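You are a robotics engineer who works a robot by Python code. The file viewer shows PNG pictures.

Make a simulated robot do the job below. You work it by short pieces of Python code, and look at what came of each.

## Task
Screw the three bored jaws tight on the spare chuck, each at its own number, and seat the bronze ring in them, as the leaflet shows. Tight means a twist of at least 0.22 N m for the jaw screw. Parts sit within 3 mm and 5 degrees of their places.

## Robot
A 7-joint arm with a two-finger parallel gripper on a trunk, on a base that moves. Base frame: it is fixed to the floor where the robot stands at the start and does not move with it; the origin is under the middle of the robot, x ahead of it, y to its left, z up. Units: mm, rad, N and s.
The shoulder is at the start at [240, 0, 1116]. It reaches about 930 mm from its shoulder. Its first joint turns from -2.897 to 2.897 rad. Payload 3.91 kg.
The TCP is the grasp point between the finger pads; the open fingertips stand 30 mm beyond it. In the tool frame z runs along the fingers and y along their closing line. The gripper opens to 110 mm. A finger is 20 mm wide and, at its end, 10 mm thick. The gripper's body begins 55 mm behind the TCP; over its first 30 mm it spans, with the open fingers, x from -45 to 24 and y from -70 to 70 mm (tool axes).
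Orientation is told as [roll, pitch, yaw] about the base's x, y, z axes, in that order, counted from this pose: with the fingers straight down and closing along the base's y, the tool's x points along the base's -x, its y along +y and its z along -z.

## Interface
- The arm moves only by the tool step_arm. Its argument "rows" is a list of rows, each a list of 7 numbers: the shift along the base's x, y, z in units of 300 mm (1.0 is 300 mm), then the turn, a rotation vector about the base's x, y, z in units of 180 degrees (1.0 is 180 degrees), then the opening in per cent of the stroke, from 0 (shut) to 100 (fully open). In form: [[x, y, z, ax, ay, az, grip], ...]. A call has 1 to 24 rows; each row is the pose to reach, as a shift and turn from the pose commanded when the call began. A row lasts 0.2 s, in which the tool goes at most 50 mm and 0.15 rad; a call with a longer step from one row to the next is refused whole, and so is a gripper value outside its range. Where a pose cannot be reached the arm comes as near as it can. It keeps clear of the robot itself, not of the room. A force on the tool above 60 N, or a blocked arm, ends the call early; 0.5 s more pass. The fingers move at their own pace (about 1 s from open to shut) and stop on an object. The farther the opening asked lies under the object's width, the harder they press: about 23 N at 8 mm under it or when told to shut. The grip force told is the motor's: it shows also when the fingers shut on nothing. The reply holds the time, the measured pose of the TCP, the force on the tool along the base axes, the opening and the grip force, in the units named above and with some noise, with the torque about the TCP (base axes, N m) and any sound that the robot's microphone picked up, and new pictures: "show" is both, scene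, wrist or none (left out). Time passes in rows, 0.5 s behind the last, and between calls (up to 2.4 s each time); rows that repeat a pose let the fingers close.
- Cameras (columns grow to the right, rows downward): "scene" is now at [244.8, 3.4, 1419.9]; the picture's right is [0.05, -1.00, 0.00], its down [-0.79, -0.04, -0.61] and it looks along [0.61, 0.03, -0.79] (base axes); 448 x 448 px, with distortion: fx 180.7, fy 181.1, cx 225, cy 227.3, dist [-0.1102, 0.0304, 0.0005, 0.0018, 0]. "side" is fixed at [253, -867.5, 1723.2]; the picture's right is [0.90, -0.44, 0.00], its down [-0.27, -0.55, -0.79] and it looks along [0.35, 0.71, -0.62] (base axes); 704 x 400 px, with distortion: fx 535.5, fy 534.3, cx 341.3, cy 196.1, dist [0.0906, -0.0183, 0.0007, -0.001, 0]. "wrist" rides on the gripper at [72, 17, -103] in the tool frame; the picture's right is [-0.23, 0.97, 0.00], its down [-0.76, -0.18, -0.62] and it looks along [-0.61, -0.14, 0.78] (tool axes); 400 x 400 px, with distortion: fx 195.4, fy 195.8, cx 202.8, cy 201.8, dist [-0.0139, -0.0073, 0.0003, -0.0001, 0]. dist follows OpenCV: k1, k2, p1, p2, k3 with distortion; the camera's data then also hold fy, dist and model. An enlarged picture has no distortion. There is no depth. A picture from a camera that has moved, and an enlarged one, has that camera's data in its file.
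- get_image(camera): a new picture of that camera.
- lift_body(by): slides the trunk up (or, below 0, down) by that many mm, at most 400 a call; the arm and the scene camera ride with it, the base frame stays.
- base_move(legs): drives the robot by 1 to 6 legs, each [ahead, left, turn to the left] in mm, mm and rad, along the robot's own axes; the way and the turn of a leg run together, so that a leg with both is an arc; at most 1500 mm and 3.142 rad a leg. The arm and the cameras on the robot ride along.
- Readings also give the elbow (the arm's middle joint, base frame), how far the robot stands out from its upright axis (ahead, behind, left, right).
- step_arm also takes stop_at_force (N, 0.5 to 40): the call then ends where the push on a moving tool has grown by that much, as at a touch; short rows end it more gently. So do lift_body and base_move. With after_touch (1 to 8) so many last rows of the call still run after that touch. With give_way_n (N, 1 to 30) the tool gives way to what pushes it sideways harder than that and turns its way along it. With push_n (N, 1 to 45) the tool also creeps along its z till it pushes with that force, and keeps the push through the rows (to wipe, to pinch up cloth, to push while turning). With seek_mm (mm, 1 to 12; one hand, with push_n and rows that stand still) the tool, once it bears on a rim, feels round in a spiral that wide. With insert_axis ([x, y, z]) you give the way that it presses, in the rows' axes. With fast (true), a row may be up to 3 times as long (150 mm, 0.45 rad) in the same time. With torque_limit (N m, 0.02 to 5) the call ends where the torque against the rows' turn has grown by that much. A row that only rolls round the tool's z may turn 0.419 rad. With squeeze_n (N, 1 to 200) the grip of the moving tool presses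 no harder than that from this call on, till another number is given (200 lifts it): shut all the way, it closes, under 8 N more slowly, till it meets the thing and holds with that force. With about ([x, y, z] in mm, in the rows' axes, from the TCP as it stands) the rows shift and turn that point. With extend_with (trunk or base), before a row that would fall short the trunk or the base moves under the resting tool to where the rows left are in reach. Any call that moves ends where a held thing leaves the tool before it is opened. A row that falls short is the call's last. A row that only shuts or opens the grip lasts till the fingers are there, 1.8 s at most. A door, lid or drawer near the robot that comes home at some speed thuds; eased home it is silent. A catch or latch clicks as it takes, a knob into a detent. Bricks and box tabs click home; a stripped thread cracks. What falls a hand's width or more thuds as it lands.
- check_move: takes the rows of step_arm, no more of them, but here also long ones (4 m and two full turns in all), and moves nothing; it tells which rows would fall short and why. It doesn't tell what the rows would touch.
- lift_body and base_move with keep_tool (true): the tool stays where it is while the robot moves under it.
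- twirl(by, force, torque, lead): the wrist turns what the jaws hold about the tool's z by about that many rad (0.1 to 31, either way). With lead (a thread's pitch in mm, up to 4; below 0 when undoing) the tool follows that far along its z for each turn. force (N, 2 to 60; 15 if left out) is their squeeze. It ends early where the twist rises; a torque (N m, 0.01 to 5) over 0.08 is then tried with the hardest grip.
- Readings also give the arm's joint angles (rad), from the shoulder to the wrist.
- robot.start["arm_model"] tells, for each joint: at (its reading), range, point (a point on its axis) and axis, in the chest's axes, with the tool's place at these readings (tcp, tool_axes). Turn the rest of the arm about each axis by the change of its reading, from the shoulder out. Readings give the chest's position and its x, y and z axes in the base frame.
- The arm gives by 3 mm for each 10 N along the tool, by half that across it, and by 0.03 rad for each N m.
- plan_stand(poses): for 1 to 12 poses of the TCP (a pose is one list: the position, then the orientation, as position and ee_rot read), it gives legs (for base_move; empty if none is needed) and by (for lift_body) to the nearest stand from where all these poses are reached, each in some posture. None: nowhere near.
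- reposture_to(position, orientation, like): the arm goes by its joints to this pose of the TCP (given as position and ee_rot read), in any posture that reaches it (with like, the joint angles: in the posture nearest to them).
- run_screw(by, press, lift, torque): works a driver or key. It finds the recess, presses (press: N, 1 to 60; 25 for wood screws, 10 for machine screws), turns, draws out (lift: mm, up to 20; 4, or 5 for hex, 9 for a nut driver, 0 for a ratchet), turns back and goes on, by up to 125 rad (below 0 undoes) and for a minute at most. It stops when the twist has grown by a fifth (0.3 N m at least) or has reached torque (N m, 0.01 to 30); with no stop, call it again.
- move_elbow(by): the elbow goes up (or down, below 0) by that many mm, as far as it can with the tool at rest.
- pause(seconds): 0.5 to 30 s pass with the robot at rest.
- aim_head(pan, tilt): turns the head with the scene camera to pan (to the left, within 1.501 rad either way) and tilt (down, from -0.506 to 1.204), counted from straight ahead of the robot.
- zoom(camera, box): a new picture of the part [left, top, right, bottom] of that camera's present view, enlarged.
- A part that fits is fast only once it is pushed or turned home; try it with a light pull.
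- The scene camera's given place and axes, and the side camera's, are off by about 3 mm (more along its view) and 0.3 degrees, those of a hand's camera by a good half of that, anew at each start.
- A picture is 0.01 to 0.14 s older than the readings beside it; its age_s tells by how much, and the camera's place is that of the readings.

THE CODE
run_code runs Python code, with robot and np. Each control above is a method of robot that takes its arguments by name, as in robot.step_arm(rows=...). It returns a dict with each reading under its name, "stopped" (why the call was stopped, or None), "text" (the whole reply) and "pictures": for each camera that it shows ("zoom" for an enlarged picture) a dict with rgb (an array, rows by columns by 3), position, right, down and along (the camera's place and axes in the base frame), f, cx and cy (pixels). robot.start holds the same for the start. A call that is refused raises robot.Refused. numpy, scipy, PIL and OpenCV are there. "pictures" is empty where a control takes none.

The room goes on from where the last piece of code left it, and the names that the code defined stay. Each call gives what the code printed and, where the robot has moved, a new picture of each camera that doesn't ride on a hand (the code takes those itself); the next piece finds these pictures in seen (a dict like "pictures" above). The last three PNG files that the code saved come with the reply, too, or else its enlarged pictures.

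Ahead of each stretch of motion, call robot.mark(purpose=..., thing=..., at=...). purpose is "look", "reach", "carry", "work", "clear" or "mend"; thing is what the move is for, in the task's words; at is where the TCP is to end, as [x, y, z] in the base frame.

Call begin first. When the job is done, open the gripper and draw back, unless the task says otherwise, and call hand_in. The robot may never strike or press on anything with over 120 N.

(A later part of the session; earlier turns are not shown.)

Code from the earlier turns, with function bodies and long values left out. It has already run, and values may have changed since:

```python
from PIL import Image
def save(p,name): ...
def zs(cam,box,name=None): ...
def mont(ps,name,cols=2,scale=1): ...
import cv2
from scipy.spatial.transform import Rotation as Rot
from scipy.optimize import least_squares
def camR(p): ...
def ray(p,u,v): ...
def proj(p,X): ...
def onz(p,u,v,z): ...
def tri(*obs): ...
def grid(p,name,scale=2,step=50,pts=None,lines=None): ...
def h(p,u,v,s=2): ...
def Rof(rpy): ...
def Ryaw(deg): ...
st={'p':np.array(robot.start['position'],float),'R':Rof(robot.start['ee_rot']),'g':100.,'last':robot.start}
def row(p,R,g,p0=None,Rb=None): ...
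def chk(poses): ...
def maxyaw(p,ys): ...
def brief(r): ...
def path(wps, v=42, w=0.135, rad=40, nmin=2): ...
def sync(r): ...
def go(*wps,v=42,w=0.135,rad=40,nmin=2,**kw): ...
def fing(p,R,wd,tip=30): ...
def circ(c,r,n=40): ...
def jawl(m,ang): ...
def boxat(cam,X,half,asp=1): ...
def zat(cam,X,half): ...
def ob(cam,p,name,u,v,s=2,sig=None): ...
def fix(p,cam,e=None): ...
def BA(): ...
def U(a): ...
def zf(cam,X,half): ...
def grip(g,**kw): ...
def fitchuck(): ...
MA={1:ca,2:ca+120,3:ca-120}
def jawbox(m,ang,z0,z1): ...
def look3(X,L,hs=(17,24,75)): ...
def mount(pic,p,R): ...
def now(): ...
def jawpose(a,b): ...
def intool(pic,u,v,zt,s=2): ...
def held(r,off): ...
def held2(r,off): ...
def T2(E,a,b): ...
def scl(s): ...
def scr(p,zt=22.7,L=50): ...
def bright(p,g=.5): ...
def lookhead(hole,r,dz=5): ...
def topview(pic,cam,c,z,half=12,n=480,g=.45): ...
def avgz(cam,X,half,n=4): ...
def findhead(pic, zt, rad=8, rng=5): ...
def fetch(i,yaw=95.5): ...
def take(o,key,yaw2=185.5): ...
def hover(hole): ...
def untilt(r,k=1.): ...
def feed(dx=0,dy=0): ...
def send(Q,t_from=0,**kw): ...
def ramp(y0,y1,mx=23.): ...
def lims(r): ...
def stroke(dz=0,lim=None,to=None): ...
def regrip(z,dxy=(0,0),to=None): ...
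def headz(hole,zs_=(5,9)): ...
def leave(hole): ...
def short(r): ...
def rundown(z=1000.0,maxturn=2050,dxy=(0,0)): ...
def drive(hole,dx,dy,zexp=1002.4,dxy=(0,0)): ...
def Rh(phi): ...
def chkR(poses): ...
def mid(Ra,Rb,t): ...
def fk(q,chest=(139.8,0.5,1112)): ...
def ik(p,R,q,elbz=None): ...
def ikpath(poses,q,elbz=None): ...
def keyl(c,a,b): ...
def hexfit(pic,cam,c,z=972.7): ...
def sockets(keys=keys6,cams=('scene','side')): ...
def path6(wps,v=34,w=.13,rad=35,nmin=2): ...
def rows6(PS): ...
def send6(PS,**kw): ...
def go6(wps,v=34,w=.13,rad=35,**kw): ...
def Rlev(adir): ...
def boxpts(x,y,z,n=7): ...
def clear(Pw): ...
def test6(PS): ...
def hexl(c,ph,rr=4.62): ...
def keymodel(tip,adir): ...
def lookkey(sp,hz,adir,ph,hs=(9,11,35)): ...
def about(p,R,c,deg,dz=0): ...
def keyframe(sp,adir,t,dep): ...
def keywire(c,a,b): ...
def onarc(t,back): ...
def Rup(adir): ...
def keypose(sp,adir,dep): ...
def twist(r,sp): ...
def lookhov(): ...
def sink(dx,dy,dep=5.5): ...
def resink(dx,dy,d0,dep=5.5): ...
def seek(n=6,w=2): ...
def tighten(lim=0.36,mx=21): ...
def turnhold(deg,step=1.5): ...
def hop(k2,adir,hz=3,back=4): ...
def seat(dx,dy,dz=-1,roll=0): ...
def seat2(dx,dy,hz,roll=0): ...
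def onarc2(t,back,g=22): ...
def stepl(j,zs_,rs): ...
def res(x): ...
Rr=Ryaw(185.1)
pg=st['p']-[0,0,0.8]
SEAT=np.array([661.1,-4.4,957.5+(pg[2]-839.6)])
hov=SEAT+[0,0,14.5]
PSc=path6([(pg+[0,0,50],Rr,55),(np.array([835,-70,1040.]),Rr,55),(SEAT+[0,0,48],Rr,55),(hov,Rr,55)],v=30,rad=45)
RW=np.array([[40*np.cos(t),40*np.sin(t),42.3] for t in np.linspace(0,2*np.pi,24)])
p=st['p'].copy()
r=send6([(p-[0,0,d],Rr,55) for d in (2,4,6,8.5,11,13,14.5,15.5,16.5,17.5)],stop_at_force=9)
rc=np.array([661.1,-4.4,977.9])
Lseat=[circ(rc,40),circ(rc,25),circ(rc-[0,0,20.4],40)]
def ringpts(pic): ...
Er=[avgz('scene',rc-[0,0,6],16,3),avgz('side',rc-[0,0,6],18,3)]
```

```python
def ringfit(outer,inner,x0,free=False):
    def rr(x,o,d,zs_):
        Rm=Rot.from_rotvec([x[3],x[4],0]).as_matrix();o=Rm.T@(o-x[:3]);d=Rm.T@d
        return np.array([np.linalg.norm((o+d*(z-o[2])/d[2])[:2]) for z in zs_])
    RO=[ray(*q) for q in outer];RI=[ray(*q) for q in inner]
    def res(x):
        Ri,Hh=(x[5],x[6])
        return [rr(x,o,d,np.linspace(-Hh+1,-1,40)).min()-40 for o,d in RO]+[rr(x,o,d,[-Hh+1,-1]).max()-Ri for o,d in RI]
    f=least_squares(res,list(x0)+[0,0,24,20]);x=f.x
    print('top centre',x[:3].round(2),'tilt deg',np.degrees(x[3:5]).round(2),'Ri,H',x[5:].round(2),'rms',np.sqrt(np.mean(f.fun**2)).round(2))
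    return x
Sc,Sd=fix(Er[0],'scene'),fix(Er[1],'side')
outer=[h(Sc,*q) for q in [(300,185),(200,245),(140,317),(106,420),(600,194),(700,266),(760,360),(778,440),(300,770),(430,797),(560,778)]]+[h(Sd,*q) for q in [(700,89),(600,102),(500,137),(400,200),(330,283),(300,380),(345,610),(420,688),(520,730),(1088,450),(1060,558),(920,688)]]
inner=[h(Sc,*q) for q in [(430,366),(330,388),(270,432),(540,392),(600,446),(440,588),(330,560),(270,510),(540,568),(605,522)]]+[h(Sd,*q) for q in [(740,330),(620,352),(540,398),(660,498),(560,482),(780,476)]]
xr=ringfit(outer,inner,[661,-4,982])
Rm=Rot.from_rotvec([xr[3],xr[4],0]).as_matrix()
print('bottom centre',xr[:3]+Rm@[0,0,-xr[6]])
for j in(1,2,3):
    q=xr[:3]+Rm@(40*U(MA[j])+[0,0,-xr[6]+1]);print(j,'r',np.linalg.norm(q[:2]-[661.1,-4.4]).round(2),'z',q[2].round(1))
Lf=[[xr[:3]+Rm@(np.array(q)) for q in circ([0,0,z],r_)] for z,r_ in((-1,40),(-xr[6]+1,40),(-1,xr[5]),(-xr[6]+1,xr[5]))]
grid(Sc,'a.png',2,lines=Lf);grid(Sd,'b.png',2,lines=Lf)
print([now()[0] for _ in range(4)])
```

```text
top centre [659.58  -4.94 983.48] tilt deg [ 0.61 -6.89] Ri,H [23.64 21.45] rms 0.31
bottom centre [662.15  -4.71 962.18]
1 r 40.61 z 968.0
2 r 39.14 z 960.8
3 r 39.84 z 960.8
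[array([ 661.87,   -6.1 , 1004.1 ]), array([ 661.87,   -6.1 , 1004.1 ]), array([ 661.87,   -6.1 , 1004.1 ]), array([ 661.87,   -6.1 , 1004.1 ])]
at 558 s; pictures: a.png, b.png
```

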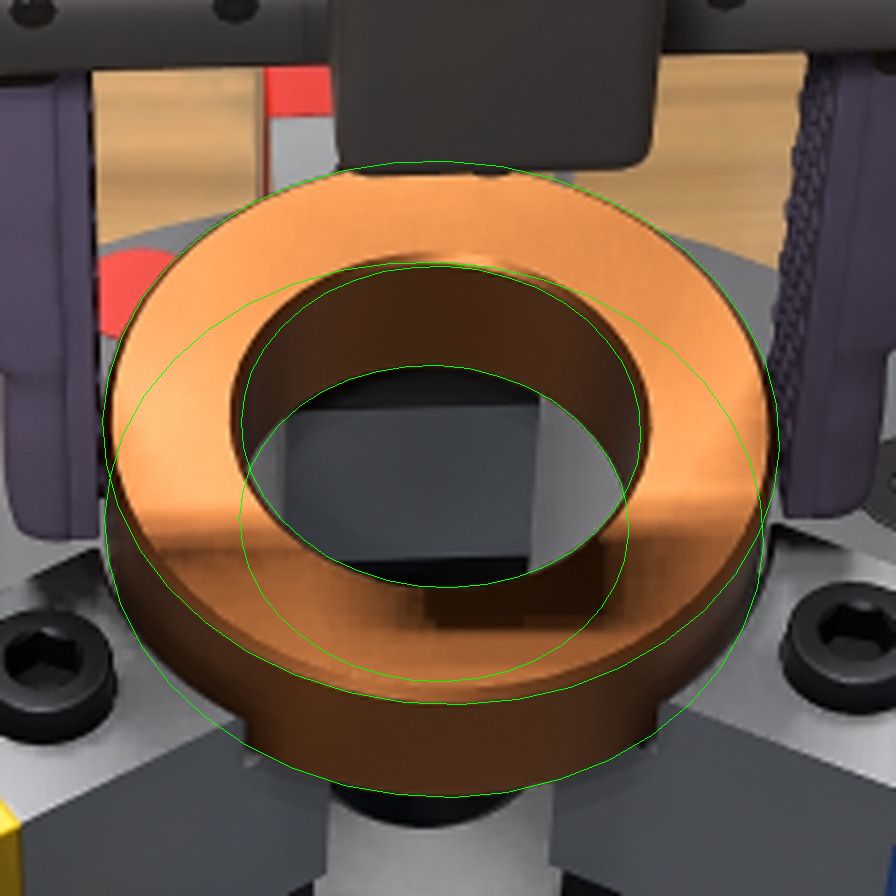

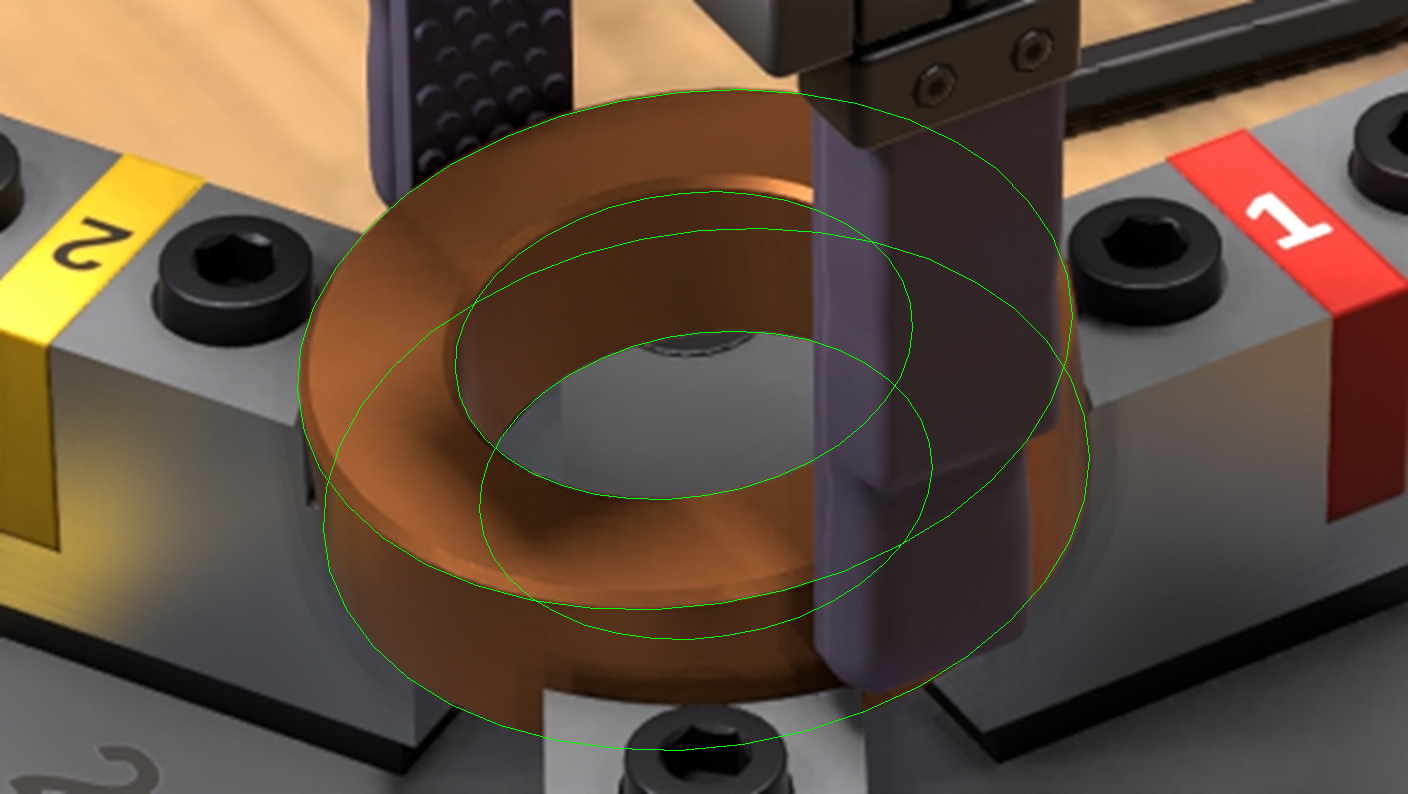

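```python
p0=st['p'].copy();Rh0=st['R'].copy()
B0=np.array([662.15,-4.71,962.2]);arm0=np.array([661.3,-5.0,1003.7])-B0
ax=U(95.1)   # a positive turn about it brings the far side down
def rpose(dth,B,bias):
    Rt=Rot.from_rotvec(ax*np.radians(dth)).as_matrix()
    return (p0+(np.array(B)-B0)+(Rt@arm0-arm0)+bias*U(5.1),Rt@Rh0,55)
seq=[rpose(1.2,(661.7,-4.6,963.2),-.4),rpose(2.4,(661.3,-4.5,964.2),-.7),rpose(3.3,(661.0,-4.5,964.7),-.8),rpose(3.4,(661.0,-4.5,964.7),-.8),
     rpose(4.3,(660.8,-4.4,963.7),-.8),rpose(5.2,(660.7,-4.4,962.5),-.8),rpose(6.0,(660.7,-4.4,961.0),-.8),rpose(6.0,(660.7,-4.4,961.0),-.8)]
robot.mark(purpose='mend',thing='bronze ring',at=list(seq[-1][0]-[0,0,4]))
r=send6(seq,stop_at_force=10)
print(r.get('mean force'),r['stopped'])
Er=[avgz('scene',rc-[0,0,6],16,3),avgz('side',rc-[0,0,6],18,3)]
for p_,c_,n_ in zip(Er,('scene','side'),'ab'):
    grid(bright(fix(p_,c_),.7),n_+'.png',2,lines=[circ(rc+[0,0,3.5],40),circ(rc+[0,0,3.5],23.7)])
```

```text
560.2 [663.1, -5.6, 999.6] [0.001, -0.099, -3.057] F [2.2, -1.1, -5.8] T [-0.03, -0.01, -0.01] w 80.0 elb 1171.3 |  
None None
at 560 s; pictures: scene, side, a.png, b.png
```

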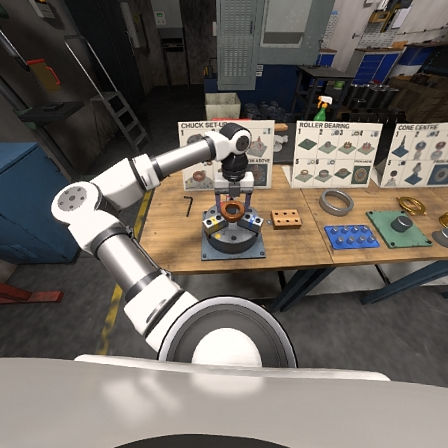

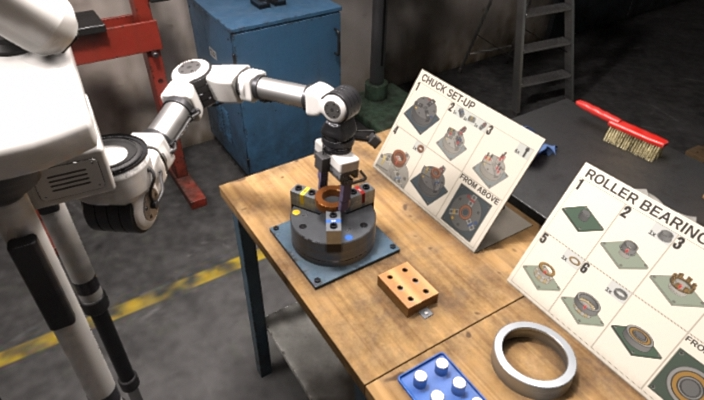

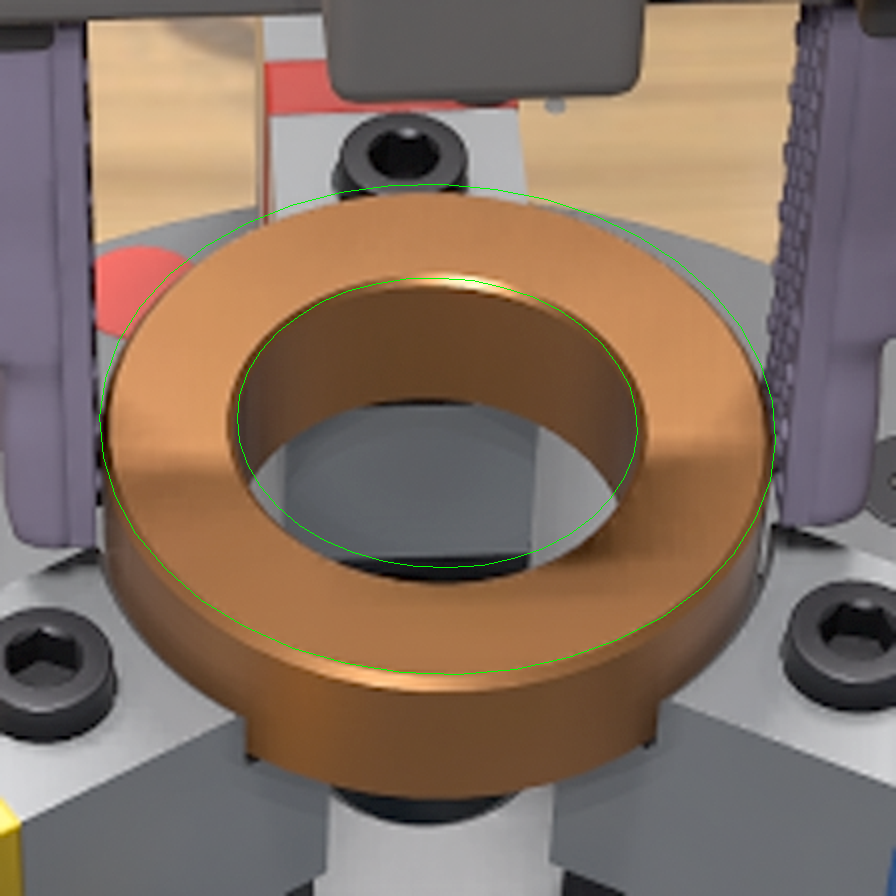

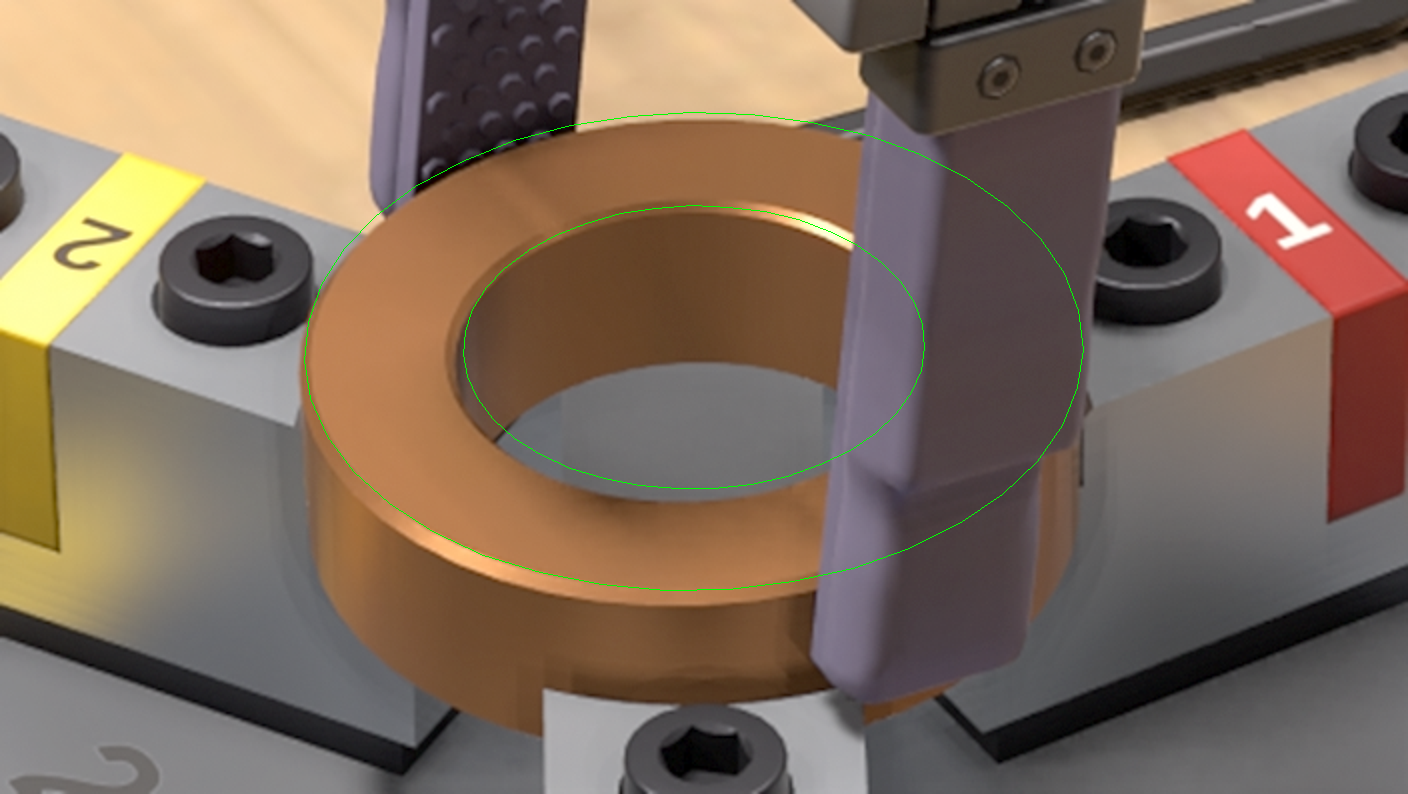

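```python
p=st['p'].copy();R=st['R']
robot.mark(purpose='carry',thing='bronze ring',at=list(p-[0,0,2]))
r=send6([(p+np.array([.35,-.1,-d]),R,55) for d in (1,2,3,3.8,4.5,4.5,4.5)],stop_at_force=14)
print(r.get('mean force'),r['stopped'])
Er=[avgz('scene',rc-[0,0,6],16,3),avgz('side',rc-[0,0,6],18,3)]
for p_,c_,n_ in zip(Er,('scene','side'),'ab'):
    grid(bright(fix(p_,c_),.7),n_+'.png',2,lines=[circ(rc,40),circ(rc,23.7)])
```

```text
561.8 [662.9, -4.0, 998.7] [0.003, -0.099, -3.057] F [2.6, 0.3, 2.2] T [-0.03, -0.01, -0.02] w 80.0 elb 1170.4 |  
[2.62, -0.35, 2.53] None
at 562 s; pictures: scene, side, a.png, b.png
```

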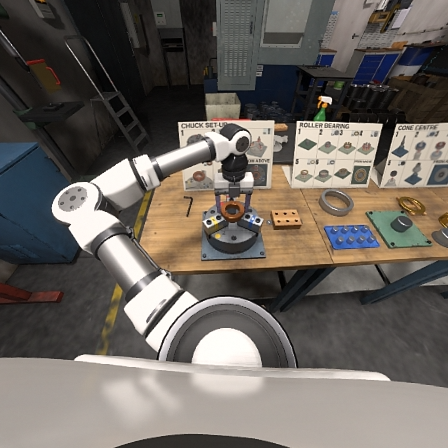

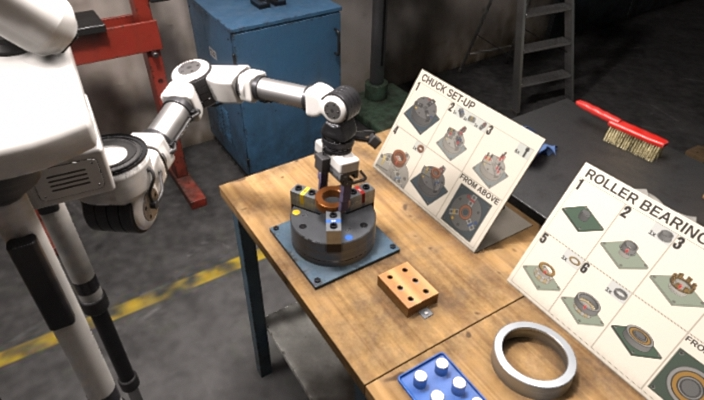

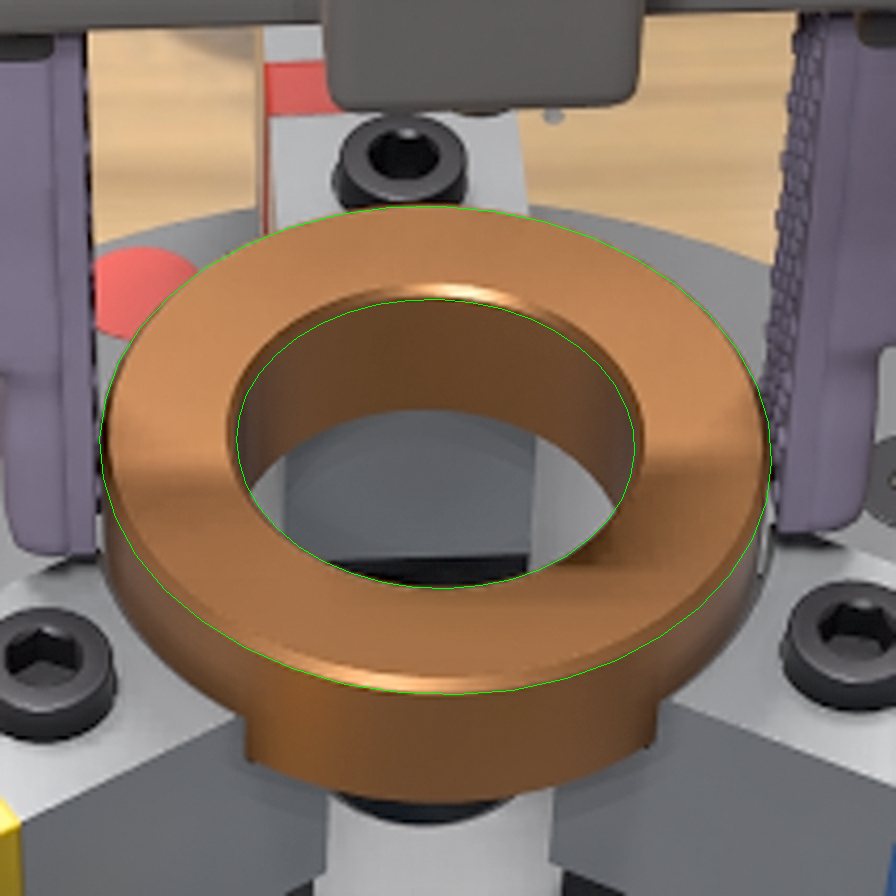

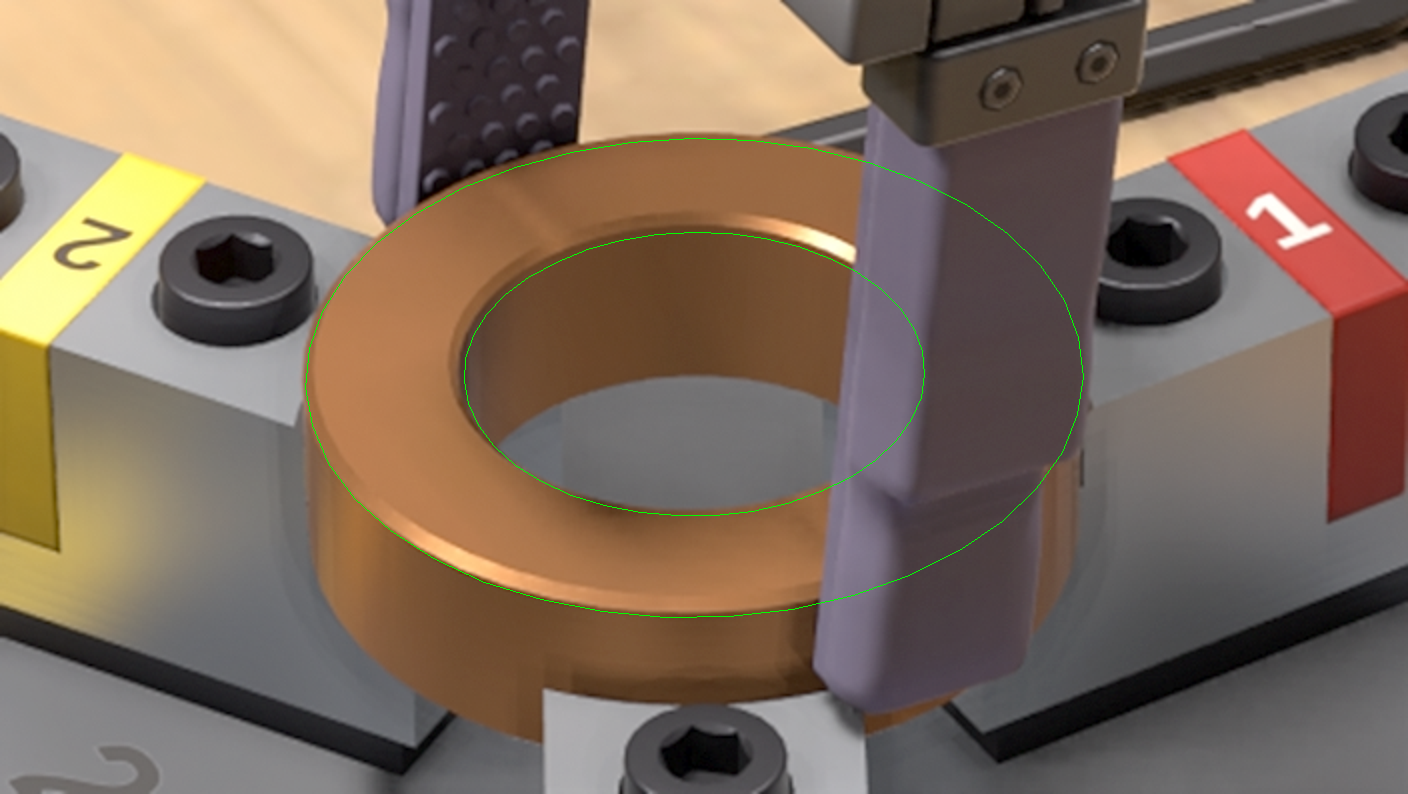

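```python
p=st['p'].copy();R=st['R']
endp=np.array([630,70,1130.])
robot.mark(purpose='clear',thing='bronze ring',at=list(endp))
r=send6([(p+[0,0,.8],R,55),(p+[0,0,.8],R,85)])
print(r['gripper_width'])
if r['gripper_width']>86:
    r=go6([(p+[1,0,45],R,90),(endp,Ryaw(185.1),100)],v=30,rad=30)
Cm=np.array([661.1,-4.4,955.])
EF=[avgz('scene',Cm,38,2),avgz('side',Cm,48,2)]
grid(fix(EF[0],'scene'),'a.png',2);grid(fix(EF[1],'side'),'b.png',2)
grid(fix(zat('scene',np.array([810,195,843.]),24),'scene'),'c.png',1.5,lines=[[[856.1,181.9,843],[741,185.7,843]],[[856.1,181.9,843],[857.2,223.3,843]]])
```

```text
562.7 [661.8, -4.4, 997.6] [0.001, -0.099, -3.057] F [-0.2, -0.3, 0.0] T [0.0, 0.0, -0.02] w 93.7 elb 1172.3 |  
93.7
564.5 [630.4, 70.7, 1128.6] [-0.003, 0.001, -3.055] F [0.7, -1.3, -0.1] T [-0.03, 0.0, -0.04] w 108.9 elb 1240.8 |
at 565 s; pictures: scene, side, a.png, b.png, c.png
```

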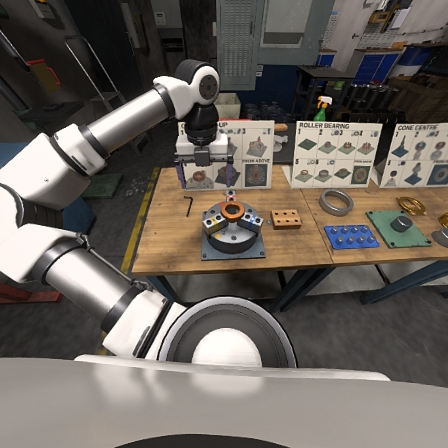

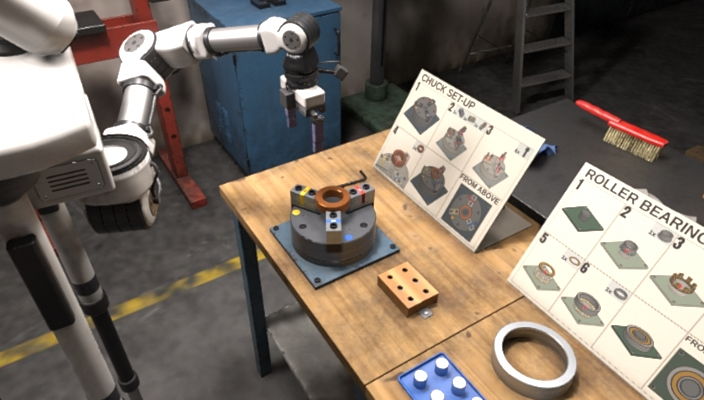

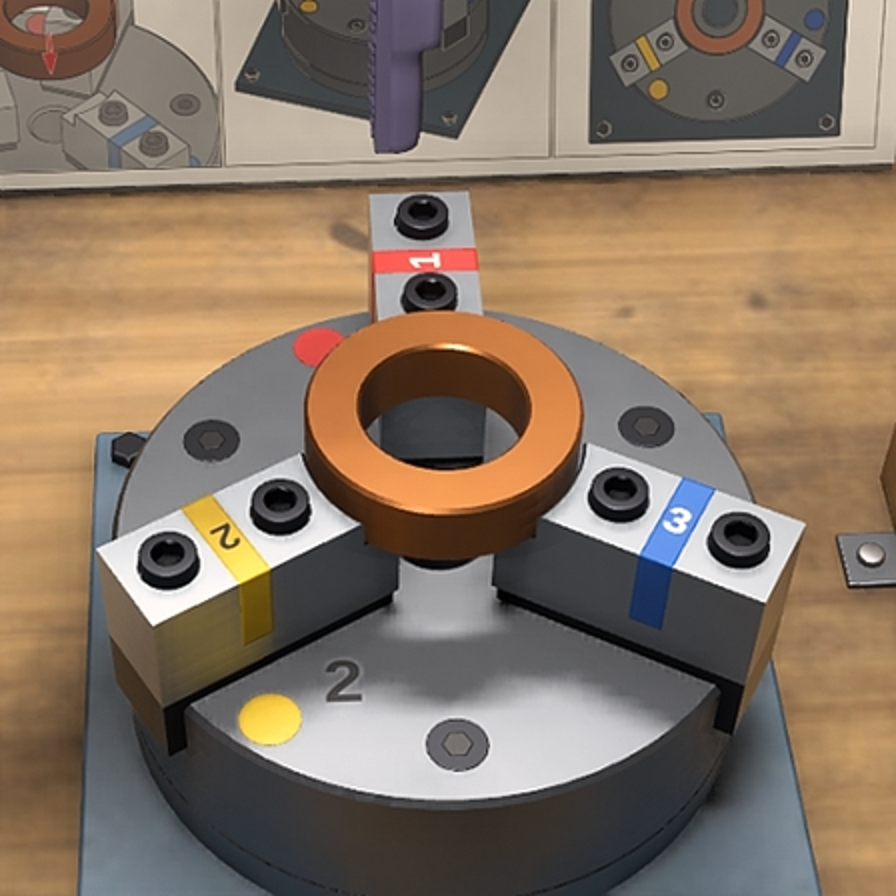

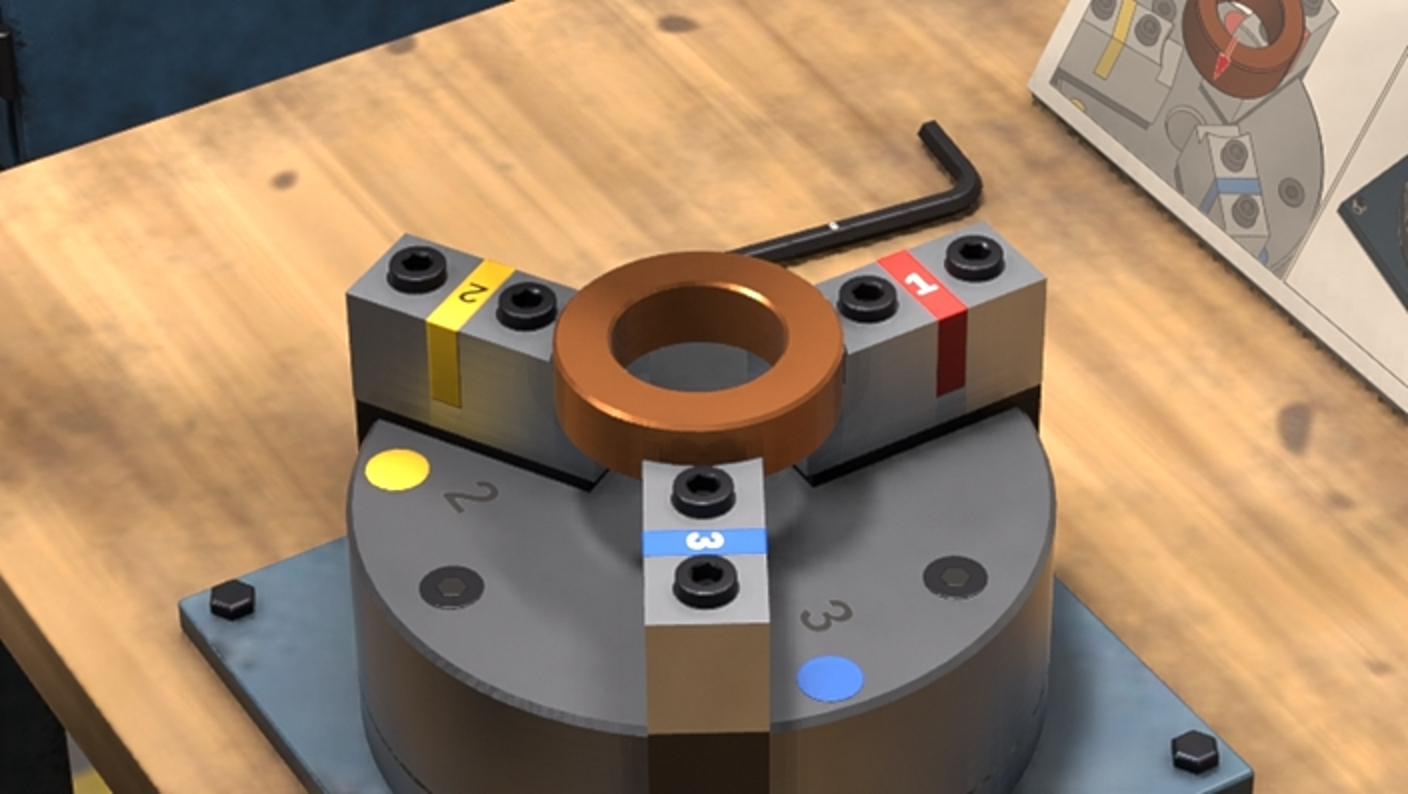

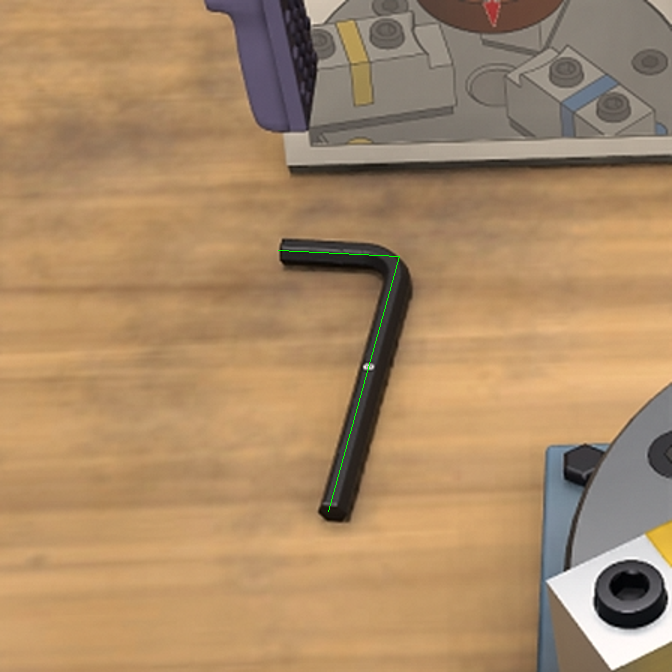

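```python
Er=[avgz('scene',rc-[0,0,6],16,3),avgz('side',rc-[0,0,6],18,3)]
q=np.array([661.1,-4.4,978.3])
for p_,c_,n_ in zip(Er,('scene','side'),'ab'):
    grid(bright(fix(p_,c_),.7),n_+'.png',1.5,lines=[circ(q,40),circ(q,23.7),circ(q-[0,0,19.8],40)])
pl=robot.zoom(camera='side',box=[360,60,560,260])['pictures']['zoom'];grid(pl,'c.png',2)
```

```text
at 565 s; pictures: a.png, b.png, c.png
```

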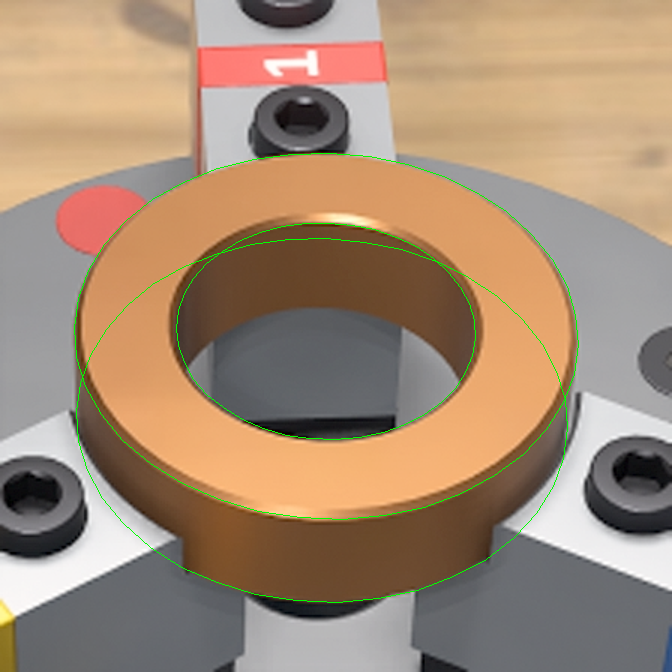

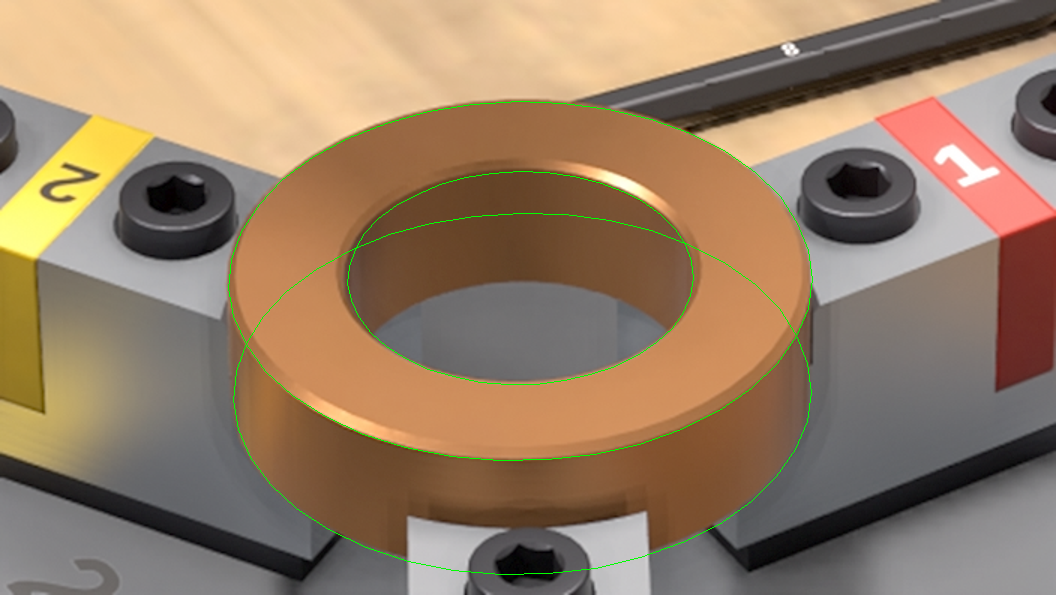

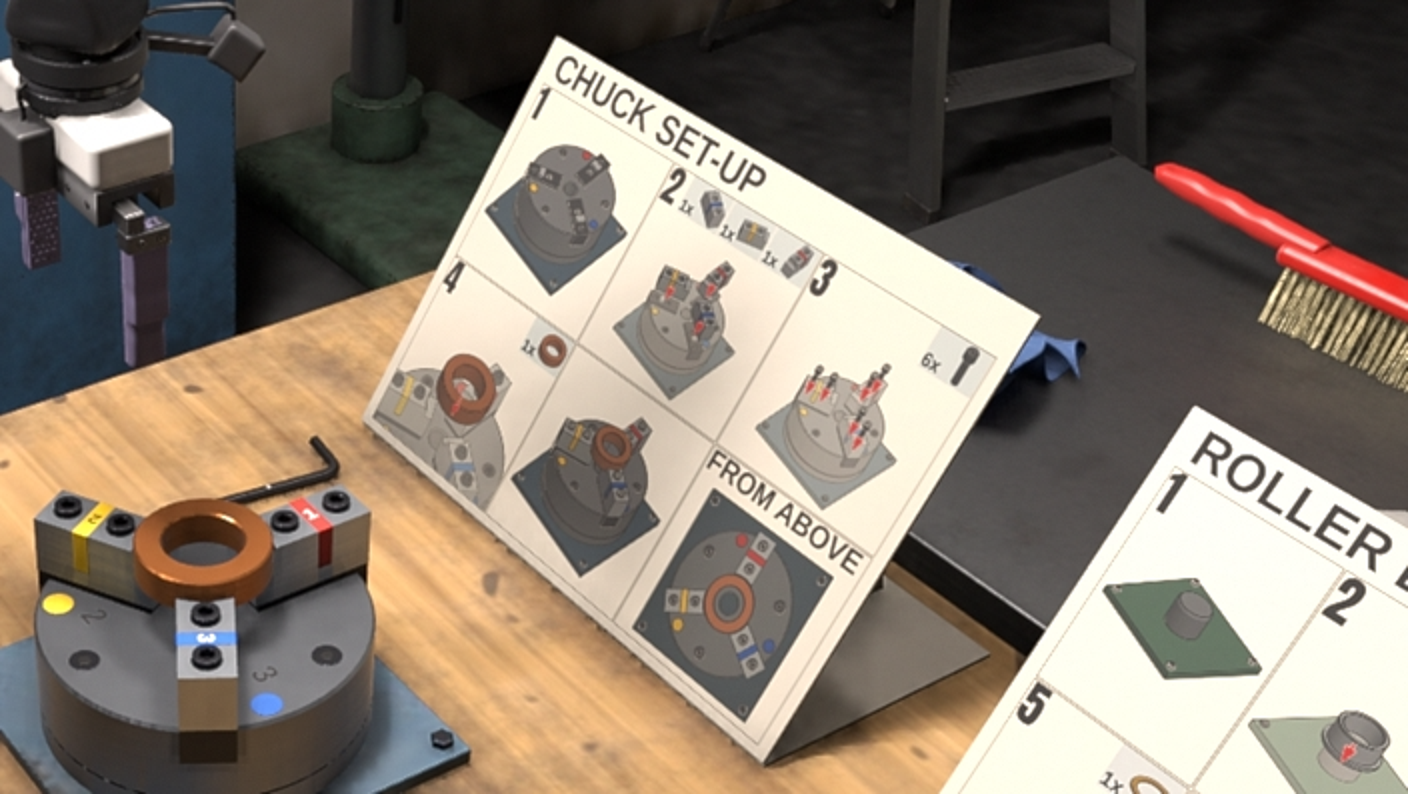

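Request:
hand_in()

```text
Handed in.
```

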